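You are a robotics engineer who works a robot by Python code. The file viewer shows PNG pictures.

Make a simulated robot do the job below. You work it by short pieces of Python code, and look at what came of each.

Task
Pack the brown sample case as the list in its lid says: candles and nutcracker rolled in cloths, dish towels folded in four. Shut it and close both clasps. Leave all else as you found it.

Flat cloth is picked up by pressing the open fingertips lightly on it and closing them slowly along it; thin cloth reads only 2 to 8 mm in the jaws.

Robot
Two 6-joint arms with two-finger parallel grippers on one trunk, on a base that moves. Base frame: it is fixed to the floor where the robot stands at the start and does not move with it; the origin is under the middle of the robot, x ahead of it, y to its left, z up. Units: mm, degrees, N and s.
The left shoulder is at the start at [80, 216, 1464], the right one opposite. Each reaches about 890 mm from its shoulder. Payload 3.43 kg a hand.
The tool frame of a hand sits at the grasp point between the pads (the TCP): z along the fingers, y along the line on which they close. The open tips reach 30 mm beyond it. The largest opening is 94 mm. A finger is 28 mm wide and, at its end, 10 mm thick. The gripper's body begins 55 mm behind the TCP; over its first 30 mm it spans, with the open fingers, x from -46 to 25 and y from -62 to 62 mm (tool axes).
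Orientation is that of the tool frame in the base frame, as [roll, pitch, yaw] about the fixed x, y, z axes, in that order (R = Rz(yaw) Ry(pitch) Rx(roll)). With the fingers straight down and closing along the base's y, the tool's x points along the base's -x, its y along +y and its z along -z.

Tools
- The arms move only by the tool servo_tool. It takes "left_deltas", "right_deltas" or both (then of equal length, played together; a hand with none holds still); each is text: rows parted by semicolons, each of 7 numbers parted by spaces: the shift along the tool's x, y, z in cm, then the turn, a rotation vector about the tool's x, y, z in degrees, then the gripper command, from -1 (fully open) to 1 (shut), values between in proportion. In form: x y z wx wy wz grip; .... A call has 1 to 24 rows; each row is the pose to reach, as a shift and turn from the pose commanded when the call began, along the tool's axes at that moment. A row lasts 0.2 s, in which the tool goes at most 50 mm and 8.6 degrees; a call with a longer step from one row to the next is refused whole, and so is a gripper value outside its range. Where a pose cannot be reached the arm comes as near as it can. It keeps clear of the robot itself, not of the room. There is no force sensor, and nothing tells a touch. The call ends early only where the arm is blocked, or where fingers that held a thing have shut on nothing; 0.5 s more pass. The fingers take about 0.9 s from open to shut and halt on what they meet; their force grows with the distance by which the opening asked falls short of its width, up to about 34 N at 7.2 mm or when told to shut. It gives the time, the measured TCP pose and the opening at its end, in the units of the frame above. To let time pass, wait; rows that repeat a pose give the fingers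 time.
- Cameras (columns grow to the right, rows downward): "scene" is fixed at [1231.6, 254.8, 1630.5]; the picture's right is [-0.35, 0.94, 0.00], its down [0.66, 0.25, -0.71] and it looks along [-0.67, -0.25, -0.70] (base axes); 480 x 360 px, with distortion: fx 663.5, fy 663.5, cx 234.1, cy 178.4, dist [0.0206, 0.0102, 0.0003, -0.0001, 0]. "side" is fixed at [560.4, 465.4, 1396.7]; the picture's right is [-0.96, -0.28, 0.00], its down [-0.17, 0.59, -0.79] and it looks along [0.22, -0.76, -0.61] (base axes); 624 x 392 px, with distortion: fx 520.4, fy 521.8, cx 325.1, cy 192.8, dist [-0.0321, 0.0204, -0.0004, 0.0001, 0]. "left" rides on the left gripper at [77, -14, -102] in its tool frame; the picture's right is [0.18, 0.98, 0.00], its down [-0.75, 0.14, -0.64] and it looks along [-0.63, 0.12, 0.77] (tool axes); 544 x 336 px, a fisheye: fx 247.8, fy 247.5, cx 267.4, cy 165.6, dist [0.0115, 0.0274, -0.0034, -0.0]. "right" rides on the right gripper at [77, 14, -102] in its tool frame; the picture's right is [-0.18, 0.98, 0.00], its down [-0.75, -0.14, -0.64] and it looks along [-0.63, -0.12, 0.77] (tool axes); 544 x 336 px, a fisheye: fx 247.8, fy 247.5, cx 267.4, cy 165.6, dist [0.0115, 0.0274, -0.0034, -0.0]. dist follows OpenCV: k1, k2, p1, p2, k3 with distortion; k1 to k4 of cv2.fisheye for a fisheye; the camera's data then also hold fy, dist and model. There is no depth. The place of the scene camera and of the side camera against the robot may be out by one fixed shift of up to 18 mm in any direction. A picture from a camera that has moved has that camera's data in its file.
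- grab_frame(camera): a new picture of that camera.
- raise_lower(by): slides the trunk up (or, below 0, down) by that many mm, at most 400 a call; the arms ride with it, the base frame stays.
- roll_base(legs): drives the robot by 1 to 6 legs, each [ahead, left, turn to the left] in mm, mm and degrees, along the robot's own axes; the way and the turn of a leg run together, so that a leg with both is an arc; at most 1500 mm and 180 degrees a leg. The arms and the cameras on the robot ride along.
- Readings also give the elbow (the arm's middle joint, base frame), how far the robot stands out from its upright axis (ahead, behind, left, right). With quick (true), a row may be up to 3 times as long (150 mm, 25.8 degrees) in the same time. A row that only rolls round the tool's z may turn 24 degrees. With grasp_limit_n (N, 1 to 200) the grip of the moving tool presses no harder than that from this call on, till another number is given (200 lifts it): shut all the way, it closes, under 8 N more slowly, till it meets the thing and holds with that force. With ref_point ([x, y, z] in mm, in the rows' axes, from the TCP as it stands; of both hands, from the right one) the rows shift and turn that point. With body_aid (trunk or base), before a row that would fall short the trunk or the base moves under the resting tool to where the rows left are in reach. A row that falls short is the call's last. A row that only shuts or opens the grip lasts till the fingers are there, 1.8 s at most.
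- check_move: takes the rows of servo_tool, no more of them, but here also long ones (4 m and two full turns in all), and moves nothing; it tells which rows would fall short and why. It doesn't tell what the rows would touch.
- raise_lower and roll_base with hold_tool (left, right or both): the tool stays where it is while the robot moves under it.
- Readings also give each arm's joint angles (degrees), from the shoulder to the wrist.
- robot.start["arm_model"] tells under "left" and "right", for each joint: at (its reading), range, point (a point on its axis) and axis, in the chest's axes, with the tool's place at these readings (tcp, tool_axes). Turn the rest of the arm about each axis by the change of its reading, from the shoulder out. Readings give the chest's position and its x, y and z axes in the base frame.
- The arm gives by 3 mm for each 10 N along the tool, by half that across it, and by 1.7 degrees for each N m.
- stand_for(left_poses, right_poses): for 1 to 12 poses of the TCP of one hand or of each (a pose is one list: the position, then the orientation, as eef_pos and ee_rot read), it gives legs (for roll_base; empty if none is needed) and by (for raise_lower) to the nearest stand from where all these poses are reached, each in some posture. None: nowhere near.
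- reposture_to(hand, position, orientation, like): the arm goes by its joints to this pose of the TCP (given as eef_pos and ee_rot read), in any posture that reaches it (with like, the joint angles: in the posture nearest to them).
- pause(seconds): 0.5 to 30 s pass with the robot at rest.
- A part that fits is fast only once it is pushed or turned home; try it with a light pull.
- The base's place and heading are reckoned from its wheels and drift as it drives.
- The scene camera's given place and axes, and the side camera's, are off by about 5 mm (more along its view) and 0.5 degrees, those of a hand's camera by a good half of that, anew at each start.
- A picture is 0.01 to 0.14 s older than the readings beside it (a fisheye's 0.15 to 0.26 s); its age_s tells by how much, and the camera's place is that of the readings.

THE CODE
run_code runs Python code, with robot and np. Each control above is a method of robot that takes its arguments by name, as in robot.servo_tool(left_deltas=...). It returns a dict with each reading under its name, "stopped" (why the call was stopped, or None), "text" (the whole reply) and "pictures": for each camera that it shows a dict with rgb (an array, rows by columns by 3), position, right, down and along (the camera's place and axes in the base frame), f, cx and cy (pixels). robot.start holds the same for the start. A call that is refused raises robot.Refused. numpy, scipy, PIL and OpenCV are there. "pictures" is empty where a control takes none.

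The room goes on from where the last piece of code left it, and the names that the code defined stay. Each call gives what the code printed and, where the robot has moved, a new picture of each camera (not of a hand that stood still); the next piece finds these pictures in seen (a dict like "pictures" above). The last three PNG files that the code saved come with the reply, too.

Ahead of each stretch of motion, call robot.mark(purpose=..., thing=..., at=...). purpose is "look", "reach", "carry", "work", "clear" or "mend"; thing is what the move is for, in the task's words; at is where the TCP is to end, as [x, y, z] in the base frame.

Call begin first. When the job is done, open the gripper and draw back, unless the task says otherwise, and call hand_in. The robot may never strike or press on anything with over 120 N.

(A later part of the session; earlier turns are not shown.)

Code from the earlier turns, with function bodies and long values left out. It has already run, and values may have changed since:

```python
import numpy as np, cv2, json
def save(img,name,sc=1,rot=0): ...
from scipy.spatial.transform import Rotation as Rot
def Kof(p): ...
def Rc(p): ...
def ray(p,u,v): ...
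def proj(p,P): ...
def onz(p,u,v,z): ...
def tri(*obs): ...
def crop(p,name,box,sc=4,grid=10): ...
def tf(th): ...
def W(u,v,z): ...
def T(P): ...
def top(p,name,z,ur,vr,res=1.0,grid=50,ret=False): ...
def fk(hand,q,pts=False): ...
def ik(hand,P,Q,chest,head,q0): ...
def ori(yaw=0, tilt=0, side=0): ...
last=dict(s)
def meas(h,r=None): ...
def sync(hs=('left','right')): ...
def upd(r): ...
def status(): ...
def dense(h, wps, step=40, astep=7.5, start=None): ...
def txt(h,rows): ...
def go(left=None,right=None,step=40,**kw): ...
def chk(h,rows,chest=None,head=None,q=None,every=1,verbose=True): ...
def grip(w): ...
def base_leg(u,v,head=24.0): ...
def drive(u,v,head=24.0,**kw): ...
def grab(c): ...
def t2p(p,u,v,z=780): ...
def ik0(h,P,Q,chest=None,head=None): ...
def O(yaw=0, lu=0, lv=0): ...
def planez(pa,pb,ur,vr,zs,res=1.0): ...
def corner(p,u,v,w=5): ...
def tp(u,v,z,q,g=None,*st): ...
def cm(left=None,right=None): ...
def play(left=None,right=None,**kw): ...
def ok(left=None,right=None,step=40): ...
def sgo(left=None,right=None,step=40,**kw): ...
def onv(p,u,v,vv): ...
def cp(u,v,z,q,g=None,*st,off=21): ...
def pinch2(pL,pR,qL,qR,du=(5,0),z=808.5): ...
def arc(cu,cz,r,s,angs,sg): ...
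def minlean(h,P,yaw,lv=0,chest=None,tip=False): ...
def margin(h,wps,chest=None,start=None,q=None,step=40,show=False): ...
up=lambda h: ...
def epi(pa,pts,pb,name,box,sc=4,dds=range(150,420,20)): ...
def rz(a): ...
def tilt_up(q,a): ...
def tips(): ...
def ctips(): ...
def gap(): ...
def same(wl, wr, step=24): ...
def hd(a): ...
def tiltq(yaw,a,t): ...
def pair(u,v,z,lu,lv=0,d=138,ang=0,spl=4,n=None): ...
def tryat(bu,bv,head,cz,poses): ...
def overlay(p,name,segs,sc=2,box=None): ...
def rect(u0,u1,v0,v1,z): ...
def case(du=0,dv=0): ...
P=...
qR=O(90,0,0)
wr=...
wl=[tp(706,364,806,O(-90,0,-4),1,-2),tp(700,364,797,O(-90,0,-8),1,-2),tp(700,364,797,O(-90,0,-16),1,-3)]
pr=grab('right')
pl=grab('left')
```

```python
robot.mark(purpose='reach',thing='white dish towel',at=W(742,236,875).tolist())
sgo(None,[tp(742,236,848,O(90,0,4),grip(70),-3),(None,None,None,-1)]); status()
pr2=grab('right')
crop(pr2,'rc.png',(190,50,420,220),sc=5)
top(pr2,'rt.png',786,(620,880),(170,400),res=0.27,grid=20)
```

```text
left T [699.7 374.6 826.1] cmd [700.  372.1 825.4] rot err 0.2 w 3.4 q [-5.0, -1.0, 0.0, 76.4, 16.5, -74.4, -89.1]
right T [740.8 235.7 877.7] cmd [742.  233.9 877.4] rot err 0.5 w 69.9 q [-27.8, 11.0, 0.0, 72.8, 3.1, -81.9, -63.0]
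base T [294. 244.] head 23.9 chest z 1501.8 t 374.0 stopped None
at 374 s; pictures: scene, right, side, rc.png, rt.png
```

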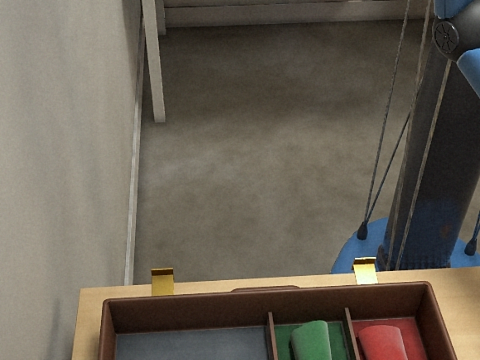

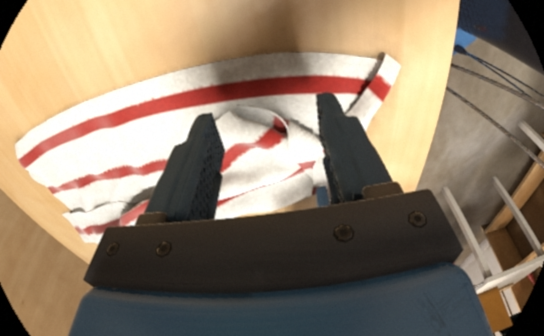

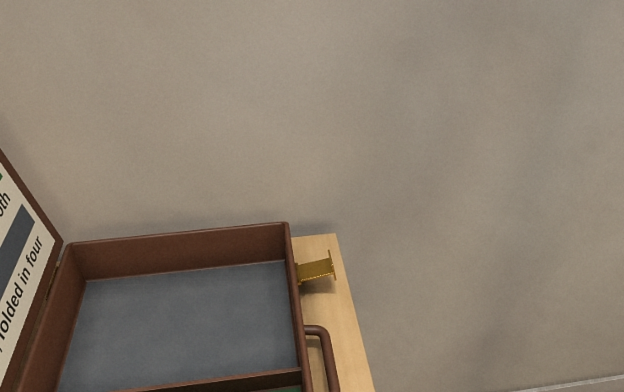

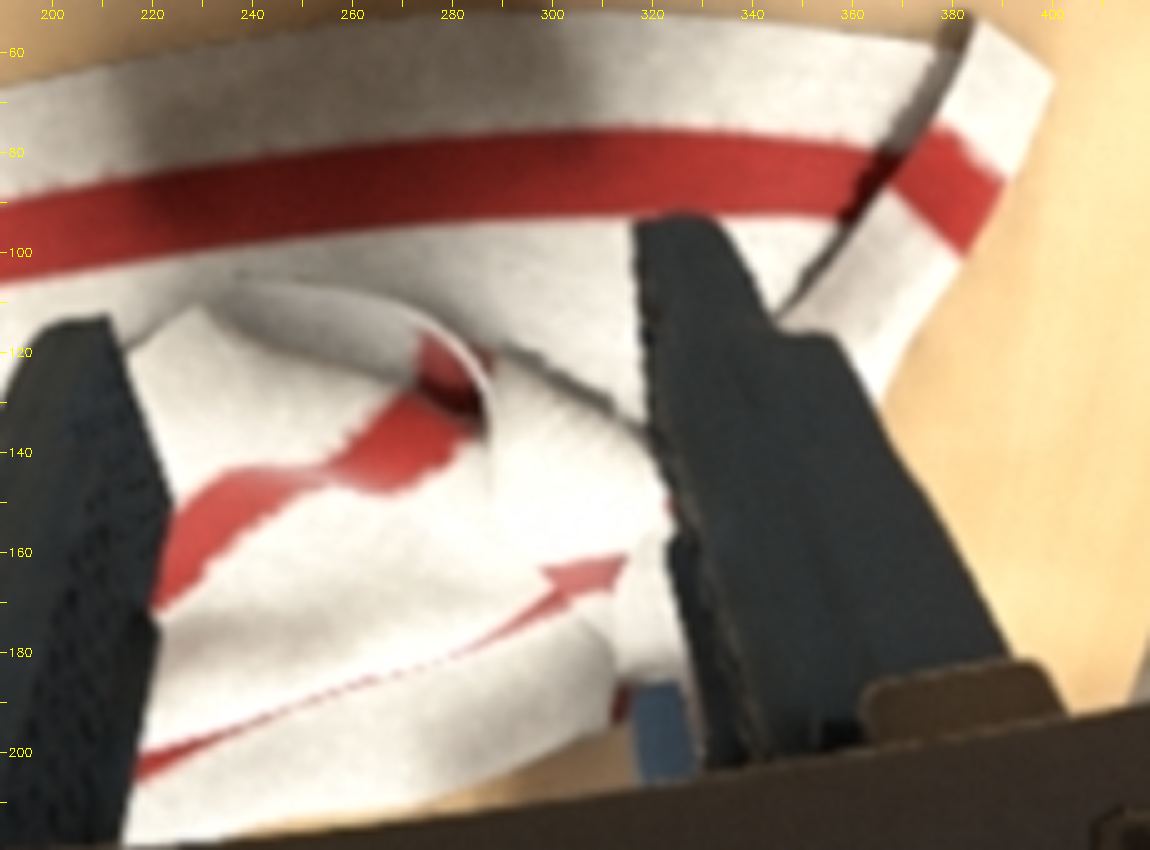

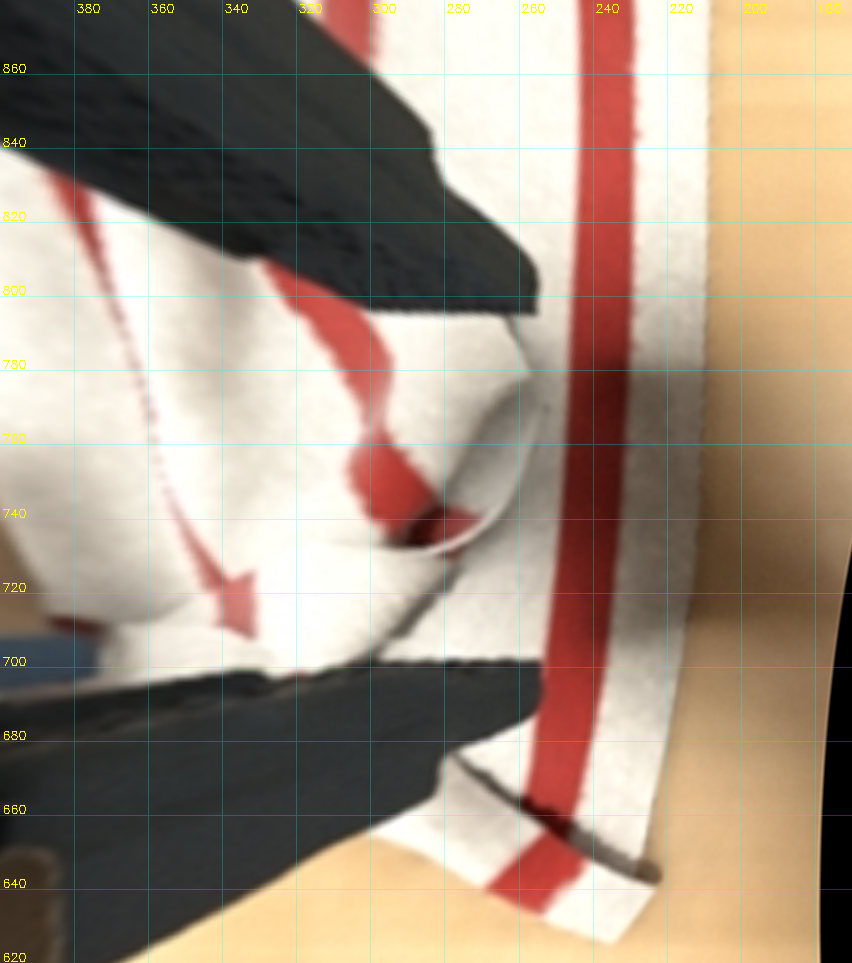

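```python
qR=O(146,0,0); c=np.array([759.,266.])
robot.mark(purpose='reach',thing='white dish towel',at=W(*c,815).tolist())
wr=[tp(756,258,826,O(130),grip(46),-6),tp(*c,808,qR,grip(40),-3),tp(*c,785,qR,None,-3),(None,None,None,-1),tp(*c,785,qR,1,-6),(None,None,1,-2)]
print(margin('right',wr))
sgo(None,wr,grasp_limit_n=200); status()
robot.mark(purpose='work',thing='white dish towel',at=W(690,236,850).tolist())
sgo([tp(680,368,815,O(-90,0,-14),1,-6)],[tp(748,258,815,O(135),1,-2),tp(700,240,825,O(105),1,-4)]); status()
pr=grab('right'); pl=grab('left')
save(np.vstack([pl['rgb'],pr['rgb']]),'lr.png',2)
```

```text
{'n': 21, 'err': np.float64(0.0), 'j4': (np.float64(40.7), np.float64(70.3)), 'j6': (np.float64(-81.3), np.float64(-65.0)), 'j5': (np.float64(0.0), np.float64(3.1)), 'j7': (np.float64(-114.7), np.float64(-69.4)), 'end': [-31.4, 24.3, 0.0, 40.7, 0.0, -65.0, -114.7]}
left T [699.7 374.6 826.1] cmd [700.  372.1 825.4] rot err 0.2 w 3.4 q [-5.0, -1.0, 0.0, 76.4, 16.5, -74.4, -89.1]
right T [758.  267.6 815.2] cmd [759.  266.  814.5] rot err 0.1 w 3.1 q [-31.8, 24.2, 0.0, 41.2, -0.1, -65.4, -114.3]
base T [294. 244.] head 23.9 chest z 1501.8 t 380.0 stopped None
left T [680.5 377.2 843.6] cmd [680.  375.1 843.6] rot err 0.4 w 3.3 q [-5.9, -5.2, 0.0, 84.6, 14.5, -77.9, -86.8]
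right T [699.4 242.6 854.7] cmd [700.  240.  854.5] rot err 0.3 w 3.1 q [-33.2, 7.6, 0.0, 73.1, -0.2, -80.9, -72.1]
base T [294. 244.] head 23.9 chest z 1501.7 t 381.9 stopped None
at 382 s; pictures: scene, right, left, side, lr.png
```

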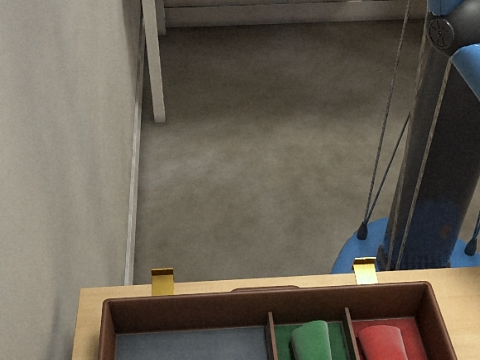

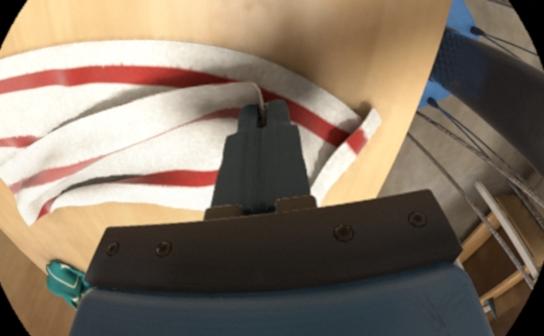

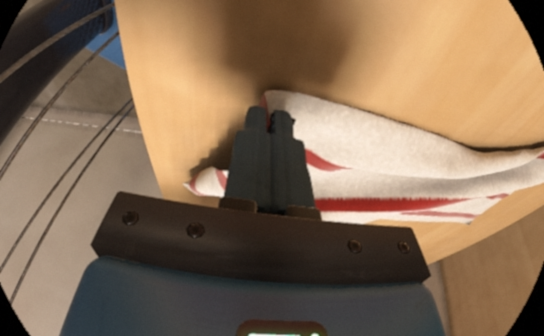

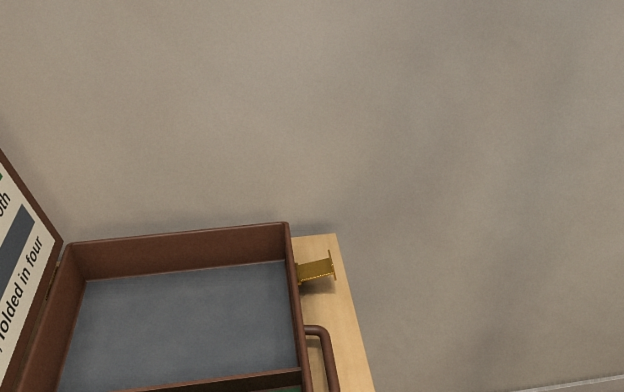

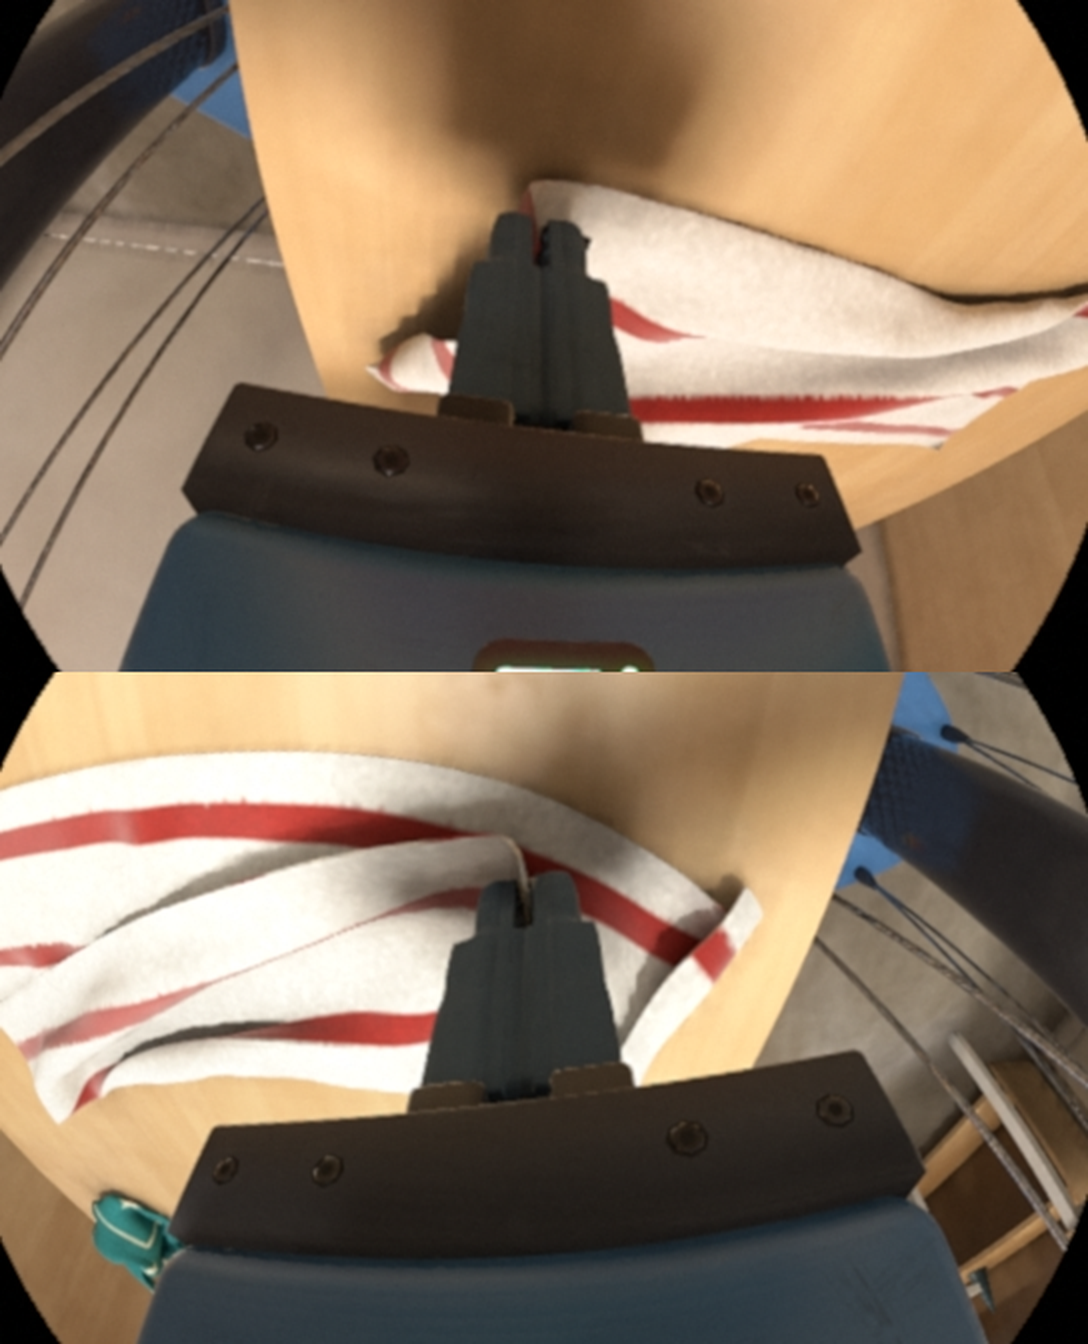

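```python
top(pr,'rt.png',786,(560,900),(160,420),res=0.33,grid=20)
crop(pr,'rc.png',(200,50,400,220),sc=5)
print(tips(),gap())
```

```text
[array([680.62259421, 369.9566801 , 815.01442777]), array([699.41533852, 242.47267681, 825.20022465])] (129.3, 129.9)
at 382 s; pictures: rt.png, rc.png
```

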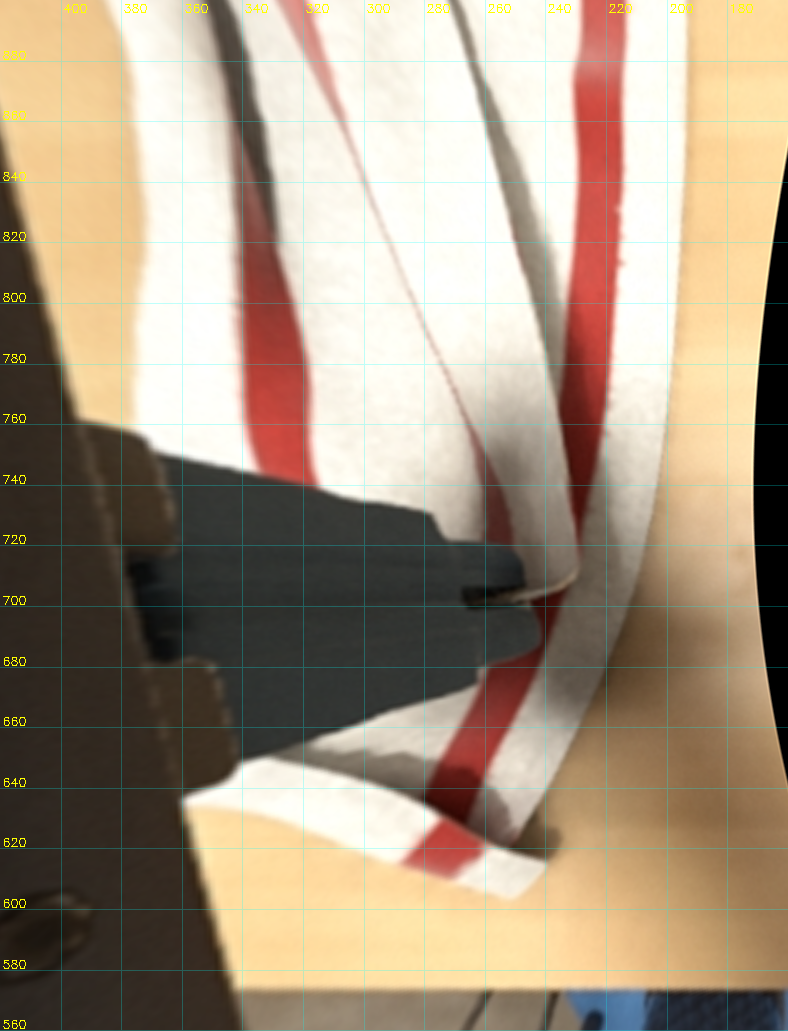

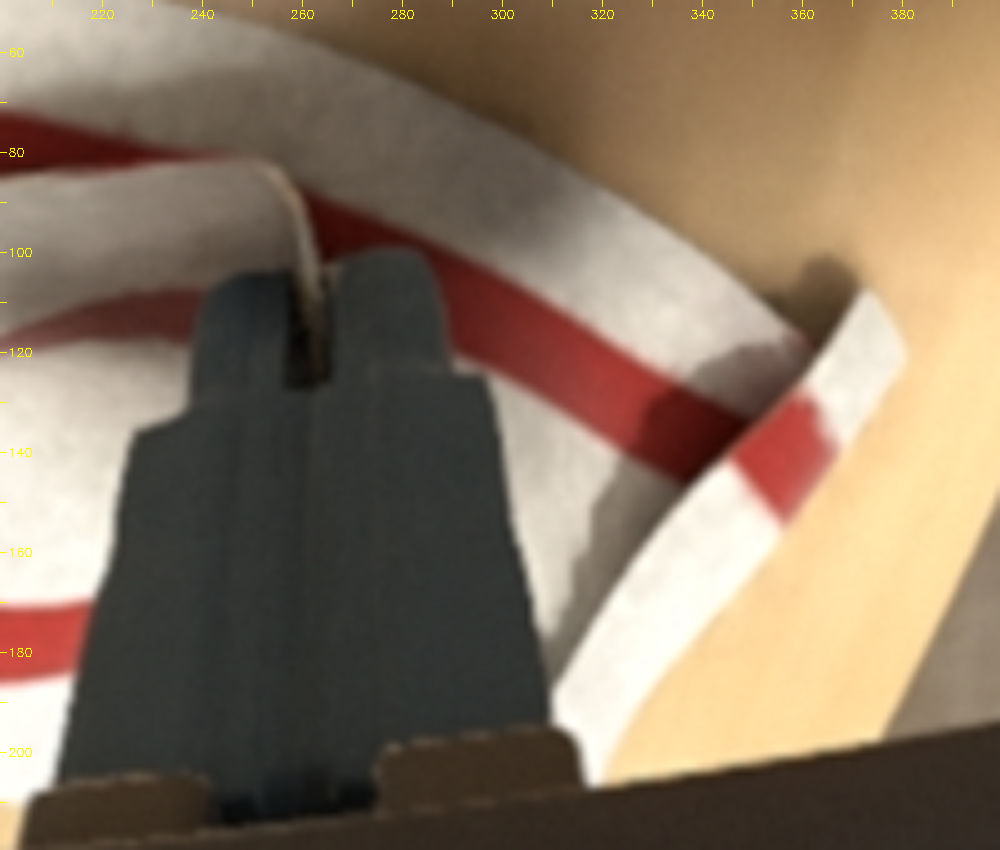

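```python
robot.mark(purpose='work',thing='white dish towel',at=W(620,273,818).tolist())
qR=O(75); qL=O(-90,0,-14)
wr=[tp(668,256,808,O(88),1,-3),tp(642,266,789,qR,1,-3),tp(620,273,788,qR,1,-3),(None,None,None,-1)]
wl=[tp(680,378,814,qL,1,-3),tp(680,384,810,qL,1,-3),tp(680,384,808,qL,1,-3)]
print(margin('right',wr))
sgo(wl,wr); status(); print(gap())
pr=grab('right')
crop(pr,'rc.png',(170,50,370,220),sc=5)
```

```text
{'n': 10, 'err': np.float64(0.0), 'j4': (np.float64(70.5), np.float64(73.2)), 'j6': (np.float64(-79.9), np.float64(-74.7)), 'j5': (np.float64(0.0), np.float64(0.0)), 'j7': (np.float64(-65.2), np.float64(-30.7)), 'end': [-44.4, 2.3, 0.0, 72.6, 0.0, -74.8, -30.7]}
left T [679.1 393.1 836.4] cmd [680.  391.1 836.6] rot err 0.4 w 3.4 q [-3.0, -5.1, 0.0, 83.1, 14.6, -77.4, -90.0]
right T [619.6 275.  818.2] cmd [620.  273.  817.5] rot err 0.4 w 3.1 q [-44.9, 2.5, 0.0, 72.5, -0.3, -74.9, -30.4]
base T [294. 244.] head 23.9 chest z 1501.7 t 384.2 stopped None
(127.2, 127.8)
at 384 s; pictures: scene, right, left, side, rc.png
```

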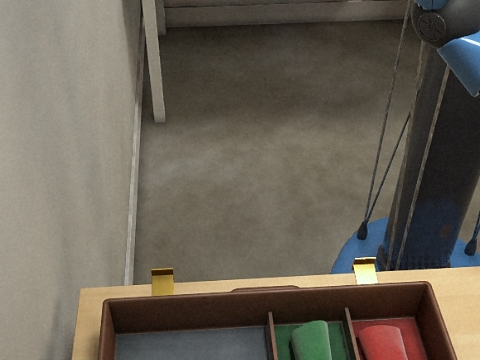

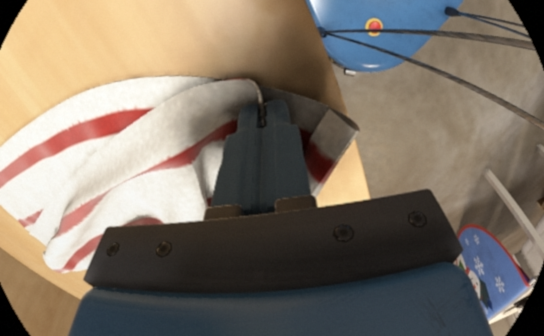

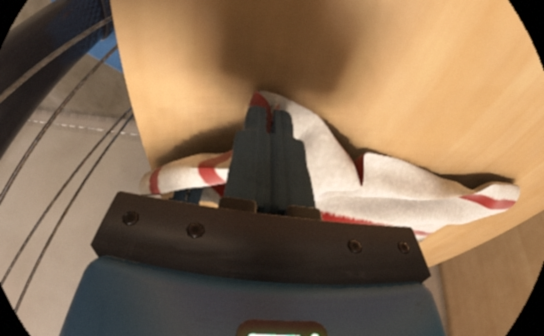

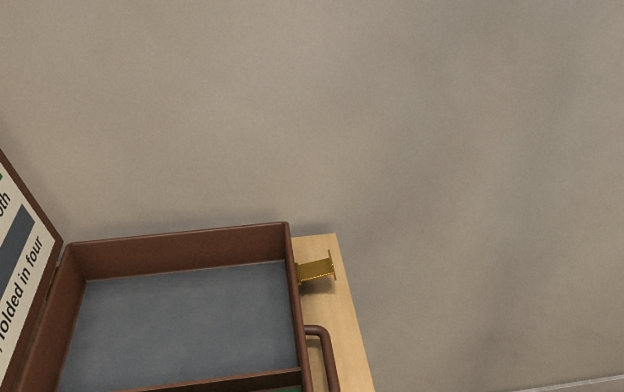

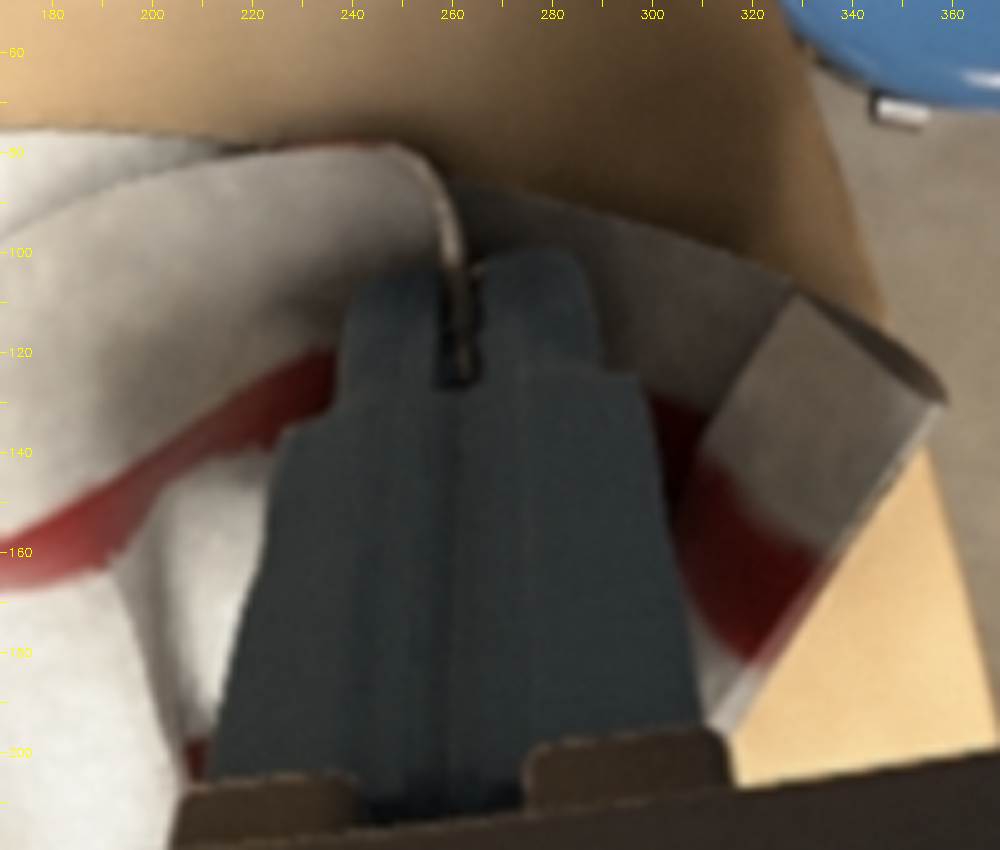

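```python
top(pr,'rt.png',786,(540,860),(180,440),res=0.33,grid=20)
def tryat1(bu,bv,head,cz,h,poses):
    ch=np.array(last['chest position']); b=np.array(last['robot x, y, heading'])
    off=Rot.from_euler('z',-b[2],degrees=True).apply(ch-np.r_[b[:2],0])
    c=W(bu,bv,0)+Rot.from_euler('z',head,degrees=True).apply(off); c[2]=cz; q=last[h+'_joint angles']
    for w in poses:
        q,e=ik(h,w[0],w[1],c,head,q); print('  ',h,T(w[0]).round(),e,np.round(q[[0,1,3,4,5,6]]).astype(int).tolist())
for bu,bv,cz in((100,400,1250),(60,400,1200),(100,300,1250)):
    print(bu,bv,cz)
    tryat1(bu,bv,24,cz,'right',[tp(620,273,788,O(75)),tp(600,275,800,O(85,30)),tp(590,275,790,O(90,60)),tp(610,345,790,O(90,60))])
    tryat1(bu,bv,24,cz,'left',[tp(680,384,808,O(-90,0,-14)),tp(620,400,830,O(-90,10,-25))])
```

```text
100 400 1250
   right [620. 273. 818.] 3.1 [-11, 18, 97, 0, -115, -64]
   right [585. 275. 826.] 0.0 [-16, -2, 120, -8, -89, -71]
   right [564. 275. 805.] 0.0 [-23, -20, 119, -29, -44, -56]
   right [584. 345. 805.] 0.0 [-35, -12, 112, -39, -52, -45]
   left [680. 391. 837.] 0.0 [-19, 32, 78, 14, -105, -67]
   left [615. 412. 856.] 0.0 [-16, 15, 105, 22, -103, -68]
60 400 1200
   right [620. 273. 818.] 23.6 [-10, 26, 91, 0, -115, -65]
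   right [585. 275. 826.] 0.0 [-14, 7, 120, -7, -97, -73]
   right [564. 275. 805.] 0.0 [-20, -13, 122, -22, -52, -66]
   right [584. 345. 805.] 0.0 [-30, -6, 115, -31, -58, -56]
   left [680. 391. 837.] 0.0 [-18, 40, 72, 14, -108, -67]
   left [615. 412. 856.] 0.0 [-15, 24, 101, 23, -108, -67]
100 300 1250
   right [620. 273. 818.] 0.0 [-23, 23, 90, 0, -113, -52]
   right [585. 275. 826.] 0.0 [-32, 4, 113, -15, -91, -57]
   right [564. 275. 805.] 0.0 [-42, -12, 112, -44, -57, -38]
   right [584. 345. 805.] 0.0 [-48, -1, 102, -47, -62, -33]
   left [680. 391. 837.] 0.0 [-9, 28, 85, 15, -110, -76]
   left [615. 412. 856.] 0.0 [-2, 13, 109, 26, -108, -78]
at 384 s; pictures: rt.png
```

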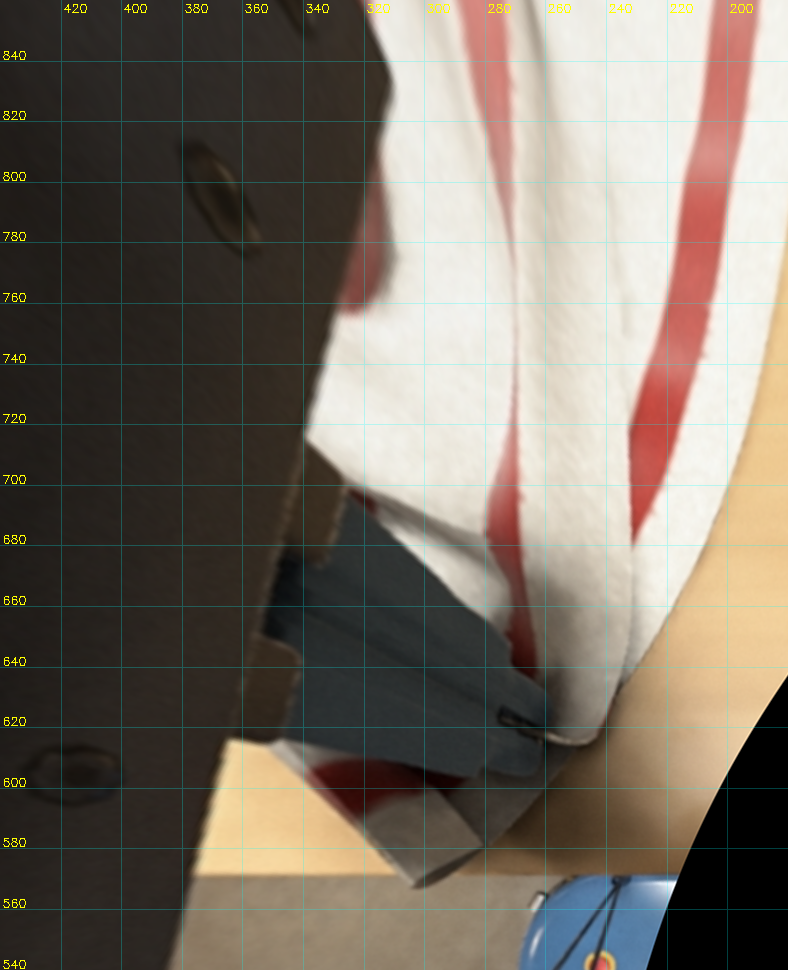

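```python
for bu,bv,cz in((294,244,1350),(200,320,1350),(110,400,1350),(130,440,1330)):
    print(bu,bv,cz)
    tryat1(bu,bv,24,cz,'right',[tp(620,273,788,O(75)),tp(565,300,800,O(85,30)),tp(560,290,790,O(90,60)),tp(575,365,790,O(90,60))])
    tryat1(bu,bv,24,cz,'left',[tp(680,384,808,O(-90,0,-14)),tp(585,425,830,O(-90,0,-25))])
```

```text
294 244 1350
   right [620. 273. 818.] 0.0 [-44, -1, 104, 0, -103, -31]
   right [550. 300. 826.] 0.0 [-74, -12, 111, -29, -90, -13]
   right [534. 290. 805.] 0.0 [-93, -14, 95, -60, -88, 9]
   right [549. 365. 805.] 0.0 [-90, -2, 84, -60, -86, 7]
   left [680. 391. 837.] 0.0 [-4, -7, 112, 14, -104, -82]
   left [585. 437. 857.] 0.0 [16, -21, 125, 26, -110, -99]
200 320 1350
   right [620. 273. 818.] 0.0 [-26, 4, 98, 0, -102, -49]
   right [550. 300. 826.] 0.0 [-49, -15, 114, -22, -79, -36]
   right [534. 290. 805.] 0.0 [-66, -22, 102, -62, -64, -2]
   right [549. 365. 805.] 0.0 [-70, -11, 93, -61, -69, -3]
   left [680. 391. 837.] 0.0 [-13, 10, 94, 14, -100, -74]
   left [585. 437. 857.] 0.0 [-2, -7, 114, 26, -104, -81]
110 400 1350
   right [620. 273. 818.] 0.0 [-11, 14, 86, 0, -99, -64]
   right [550. 300. 826.] 0.0 [-24, -11, 111, -12, -72, -60]
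   right [534. 290. 805.] 0.0 [-32, -23, 102, -52, -35, -27]
   right [549. 365. 805.] 0.0 [-44, -14, 96, -56, -46, -19]
   left [680. 391. 837.] 0.0 [-20, 28, 66, 13, -90, -70]
   left [585. 437. 857.] 0.0 [-13, 9, 96, 25, -98, -72]
130 440 1330
   right [620. 273. 818.] 0.0 [-6, 10, 94, 0, -104, -68]
   right [550. 300. 826.] 0.0 [-17, -16, 118, -9, -74, -68]
   right [534. 290. 805.] 0.0 [-23, -29, 110, -43, -30, -39]
   right [549. 365. 805.] 0.0 [-40, -21, 105, -53, -44, -24]
   left [680. 391. 837.] 0.0 [-24, 28, 71, 13, -92, -64]
   left [585. 437. 857.] 0.0 [-19, 8, 100, 24, -99, -65]
at 384 s; pictures: none, as the robot has not moved
```

```python
robot.mark(purpose='work',thing='white dish towel',at=W(560,300,840).tolist())
upd(robot.raise_lower(by=-175,hold_tool='both')); sync()
drive(115,420,hold_tool='both'); status()
wl,wr=same([tp(650,402,828,O(-90,0,-18),1),tp(590,420,822,O(-90,0,-22),1)],[tp(612,282,835,O(80,8),1),tp(568,298,835,O(88,25),1)],step=20)
sgo(wl,wr); status(); print(gap())
pr=grab('right'); pl=grab('left')
save(np.vstack([pl['rgb'],pr['rgb']]),'lr.png',2)
```

```text
left T [682.4 393.2 836.2] cmd [682.4 393.2 836.2] rot err 0.0 w 3.4 q [-21.6, 28.1, 0.0, 70.4, 13.2, -92.9, -66.9]
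right T [623.2 274.8 817.6] cmd [623.2 274.8 817.6] rot err 0.0 w 3.1 q [-9.3, 12.7, 0.0, 91.3, 0.0, -103.9, -65.8]
base T [113.8 423.4] head 24.1 chest z 1327.1 t 393.7 stopped None
left T [589.7 431.  849.5] cmd [590.  431.1 849.4] rot err 0.3 w 3.3 q [-18.2, 10.2, 0.0, 97.9, 20.9, -99.9, -66.5]
right T [554.4 297.7 861.7] cmd [555.5 298.  861.7] rot err 0.1 w 3.1 q [-18.8, -9.1, 0.0, 121.0, -7.9, -88.0, -70.7]
base T [113.8 423.5] head 24.1 chest z 1327.1 t 396.3 stopped None
(125.1, 124.6)
at 397 s; pictures: scene, right, left, side, lr.png
```

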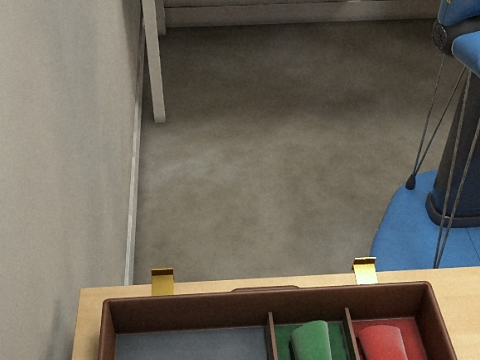

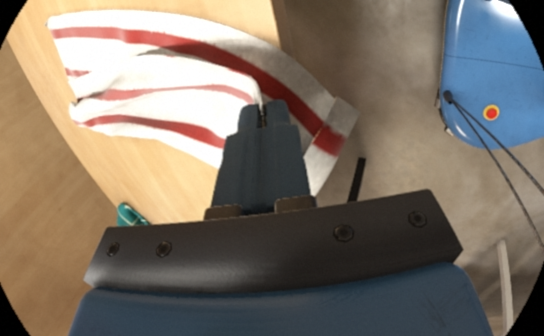

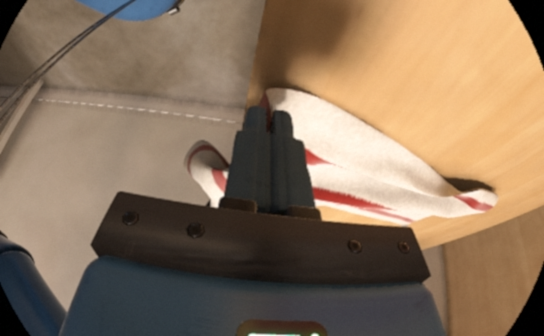

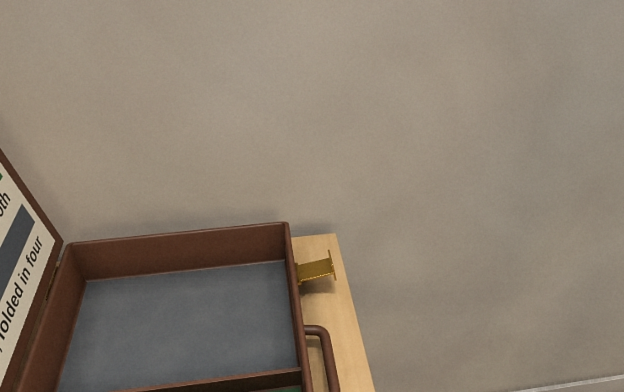

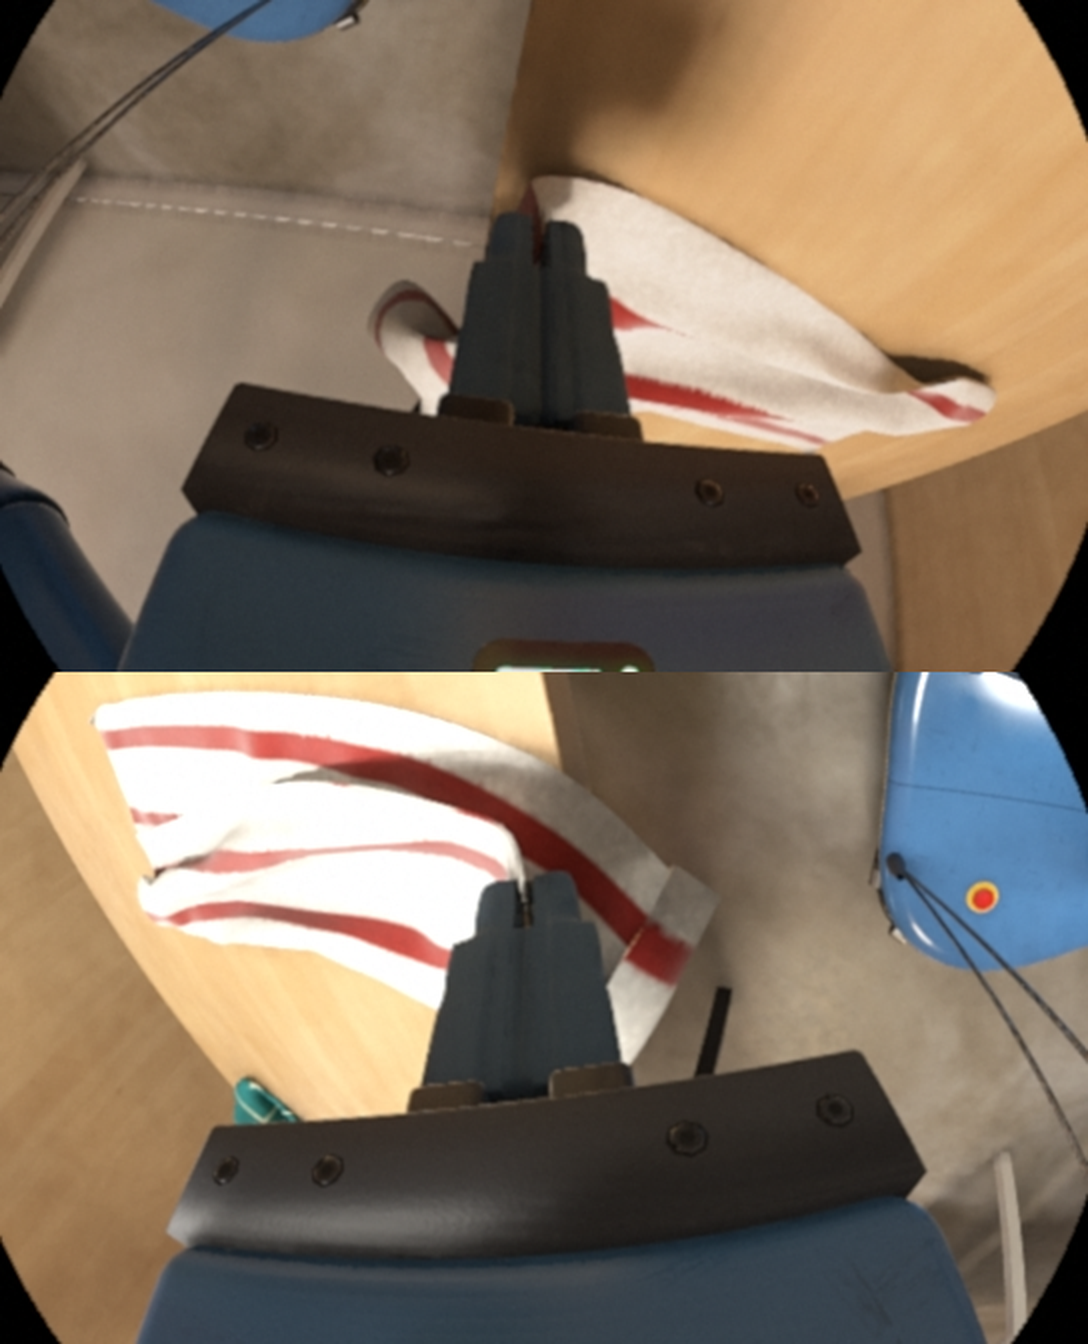

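```python
crop(pr,'rc.png',(30,0,380,220),sc=3,grid=20)
crop(pl,'lc.png',(170,120,260,220),sc=8)
top(pr,'rt.png',784,(440,1040),(140,460),res=0.6,grid=50)
for q in [(48,23),(359,113),(336,98),(317,192),(279,45)]: print(q,[T(onz(pr,*q,z)).round().tolist() for z in (783,760,740)])
for q in [(205,141),(186,160),(226,165)]:
    X,e=tri((pr,359,113),(pl,*q)); print(q,T(X).round(),e)
    X,e=tri((pr,336,98),(pl,*q)); print(q,T(X).round(),e)
```

```text
(48, 23) [[937.0, 139.0, 783.0], [999.0, 127.0, 760.0], [1052.0, 117.0, 740.0]]
(359, 113) [[519.0, 316.0, 783.0], [522.0, 329.0, 760.0], [525.0, 340.0, 740.0]]
(336, 98) [[536.0, 304.0, 783.0], [541.0, 316.0, 760.0], [546.0, 326.0, 740.0]]
(317, 192) [[561.0, 411.0, 783.0], [570.0, 438.0, 760.0], [578.0, 461.0, 740.0]]
(279, 45) [[573.0, 261.0, 783.0], [584.0, 267.0, 760.0], [593.0, 272.0, 740.0]]
(205, 141) [529. 319. 774.] [[-10.5, -2.3], [-7.7, -2.1]]
(205, 141) [537. 311. 770.] [[1.9, 0.4], [1.3, 0.5]]
(186, 160) [519. 308. 795.] [[-1.8, -0.5], [-1.2, -0.3]]
(186, 160) [526. 301. 793.] [[10.8, 2.7], [6.6, 2.4]]
(226, 165) [541. 310. 792.] [[-31.0, -3.1], [-20.6, -5.5]]
(226, 165) [549. 301. 787.] [[-18.9, -1.5], [-11.9, -4.4]]
at 397 s; pictures: rc.png, lc.png, rt.png
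```

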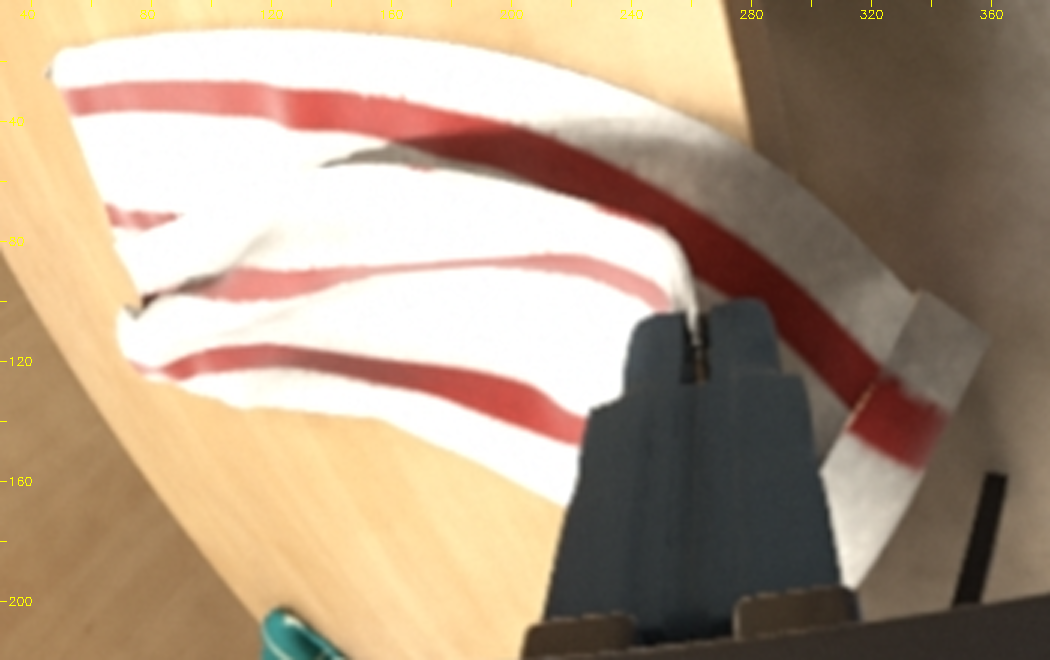

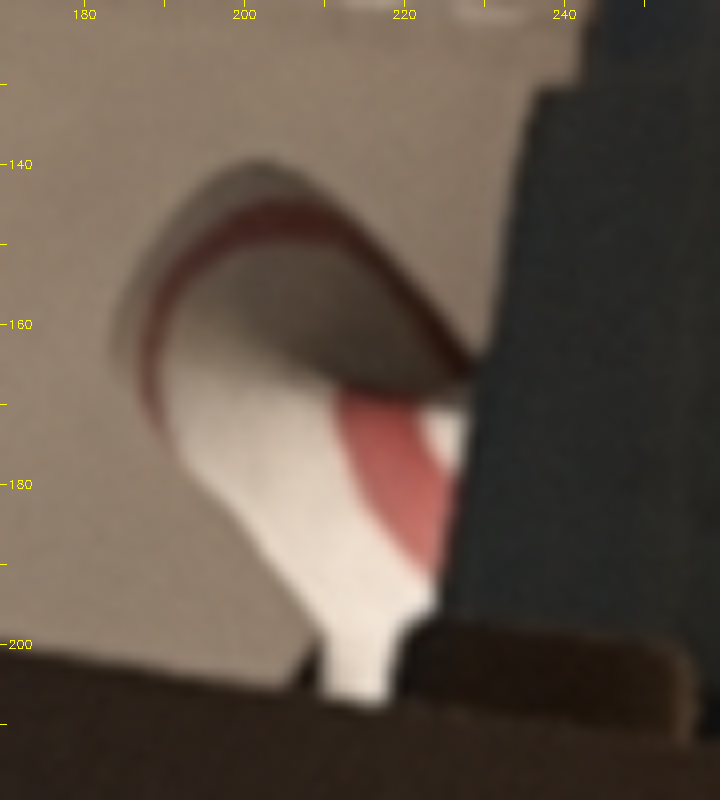

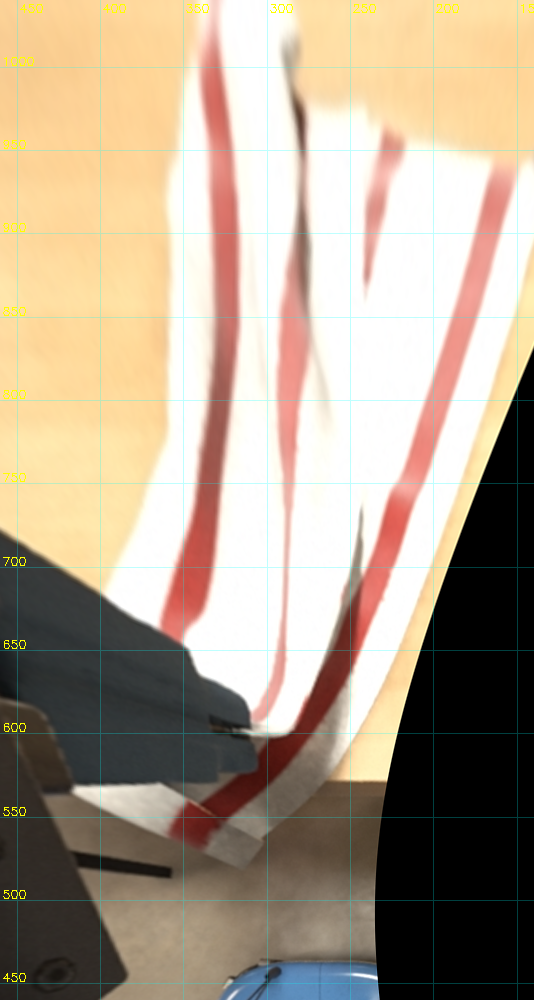

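```python
robot.mark(purpose='mend',thing='white dish towel',at=W(535,315,865).tolist())
qR=O(88,5)
wr=[tp(600,308,818,O(88,14),1,-2),tp(618,314,789,qR,1,-3),tp(618,314,789,qR,grip(20),-2),(None,None,None,-1),tp(618,314,835,qR,grip(30),-2),tp(536,316,838,O(68),grip(44),-4)]
print(margin('right',wr))
sgo(None,wr); status()
pr=grab('right'); pl=grab('left')
crop(pr,'rc.png',(110,30,380,220),sc=4)
crop(pl,'lc.png',(150,70,400,220),sc=4)
```

```text
{'n': 14, 'err': np.float64(3.5), 'j4': (np.float64(94.8), np.float64(115.2)), 'j6': (np.float64(-115.0), np.float64(-93.2)), 'j5': (np.float64(-5.7), np.float64(0.0)), 'j7': (np.float64(-73.5), np.float64(-50.1)), 'end': [-17.8, 2.6, 0.0, 112.8, 0.0, -115.0, -50.1]}
left T [589.3 431.6 849.7] cmd [590.  431.1 849.4] rot err 0.4 w 3.3 q [-18.0, 10.0, 0.0, 98.0, 21.2, -99.8, -66.7]
right T [534.7 315.5 865. ] cmd [536.  316.  867.5] rot err 0.4 w 43.6 q [-17.9, 2.6, 0.0, 112.9, 0.1, -115.1, -50.4]
base T [113.8 423.4] head 24.1 chest z 1327.1 t 400.4 stopped None
at 400 s; pictures: scene, right, side, rc.png, lc.png
```

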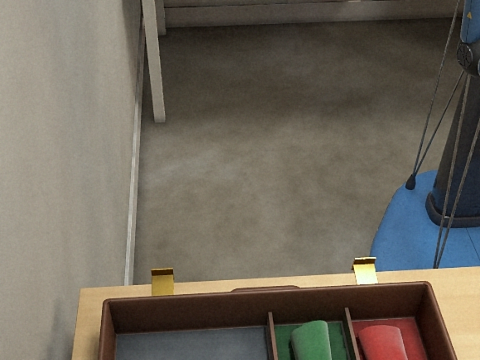

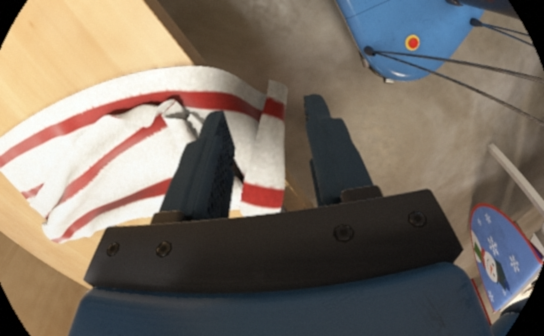

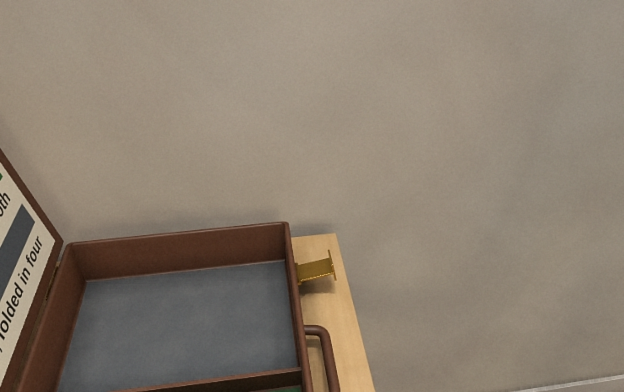

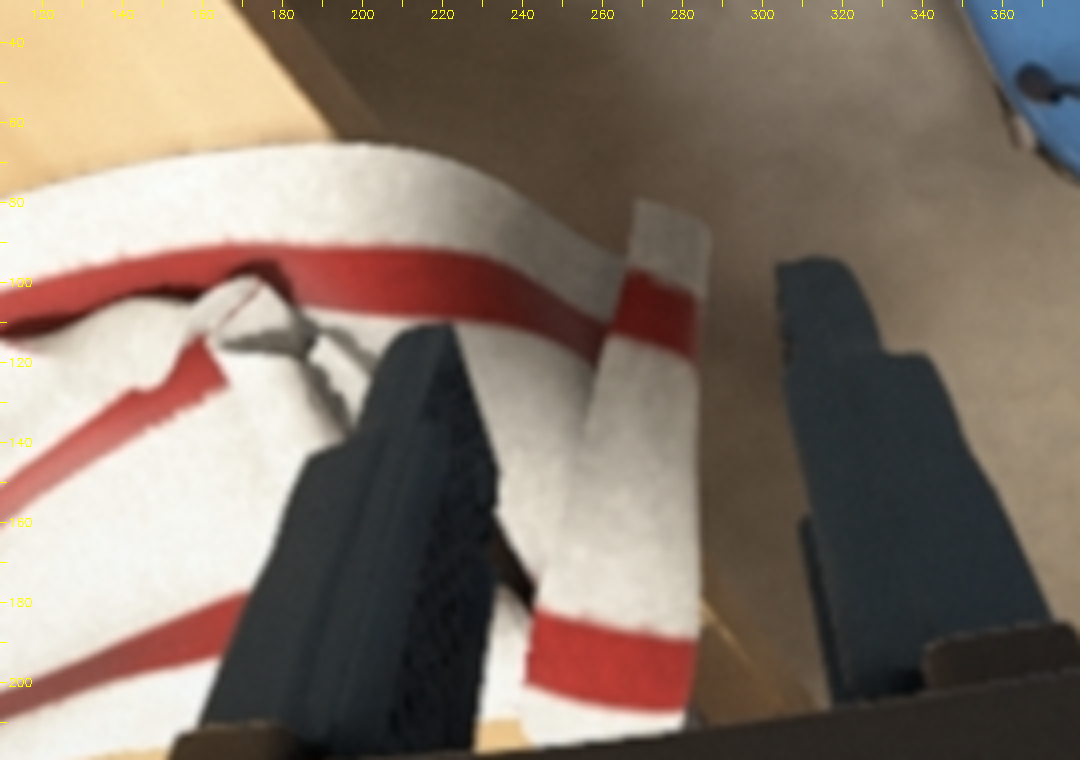

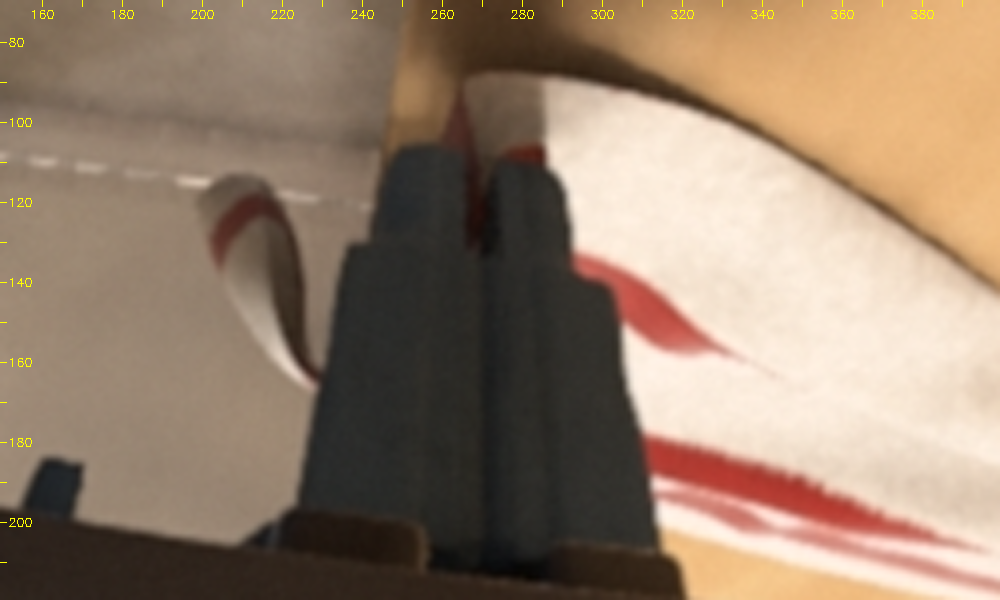

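```python
for a,b in [((268,79.5),(199,120)),((287,87),(199,120)),((287,90),(206,114)),((285,111),(203,128)),((265,104),(205,136)),((244,191),(228,165)),((283,198),(215,152))]:
    X,e=tri((pr,*a),(pl,*b)); print(a,b,T(X).round(),e)
for q in [(268,79.5),(265,104),(244,191),(172,98),(164,115),(186,115)]: print(q,[T(onz(pr,*q,z)).round().tolist() for z in (800,785,770,750)])
```

```text
(268, 79.5) (199, 120) [530. 318. 751.] [[5.7, -1.7], [4.4, 1.8]]
(287, 87) (199, 120) [525. 330. 757.] [[-1.9, 0.6], [-1.6, -0.5]]
(287, 90) (206, 114) [530. 334. 751.] [[-4.0, 1.3], [-3.5, -1.2]]
(285, 111) (203, 128) [535. 342. 775.] [[-1.2, 0.4], [-1.0, -0.4]]
(265, 104) (205, 136) [541. 327. 776.] [[4.0, -1.4], [3.2, 1.4]]
(244, 191) (228, 165) [576. 361. 827.] [[10.8, -5.7], [9.7, 7.0]]
(283, 198) (215, 152) [560. 386. 827.] [[3.8, -1.6], [4.2, 2.2]]
(268, 79.5) [[526.0, 302.0, 800.0], [529.0, 306.0, 785.0], [532.0, 311.0, 770.0], [536.0, 317.0, 750.0]]
(265, 104) [[538.0, 317.0, 800.0], [542.0, 323.0, 785.0], [546.0, 329.0, 770.0], [551.0, 337.0, 750.0]]
(244, 191) [[605.0, 383.0, 800.0], [615.0, 396.0, 785.0], [625.0, 408.0, 770.0], [639.0, 424.0, 750.0]]
(172, 98) [[594.0, 273.0, 800.0], [603.0, 275.0, 785.0], [612.0, 277.0, 770.0], [624.0, 280.0, 750.0]]
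(164, 115) [[610.0, 279.0, 800.0], [620.0, 282.0, 785.0], [631.0, 285.0, 770.0], [645.0, 288.0, 750.0]]
(186, 115) [[594.0, 290.0, 800.0], [604.0, 294.0, 785.0], [613.0, 298.0, 770.0], [625.0, 303.0, 750.0]]
at 400 s; pictures: none, as the robot has not moved
```

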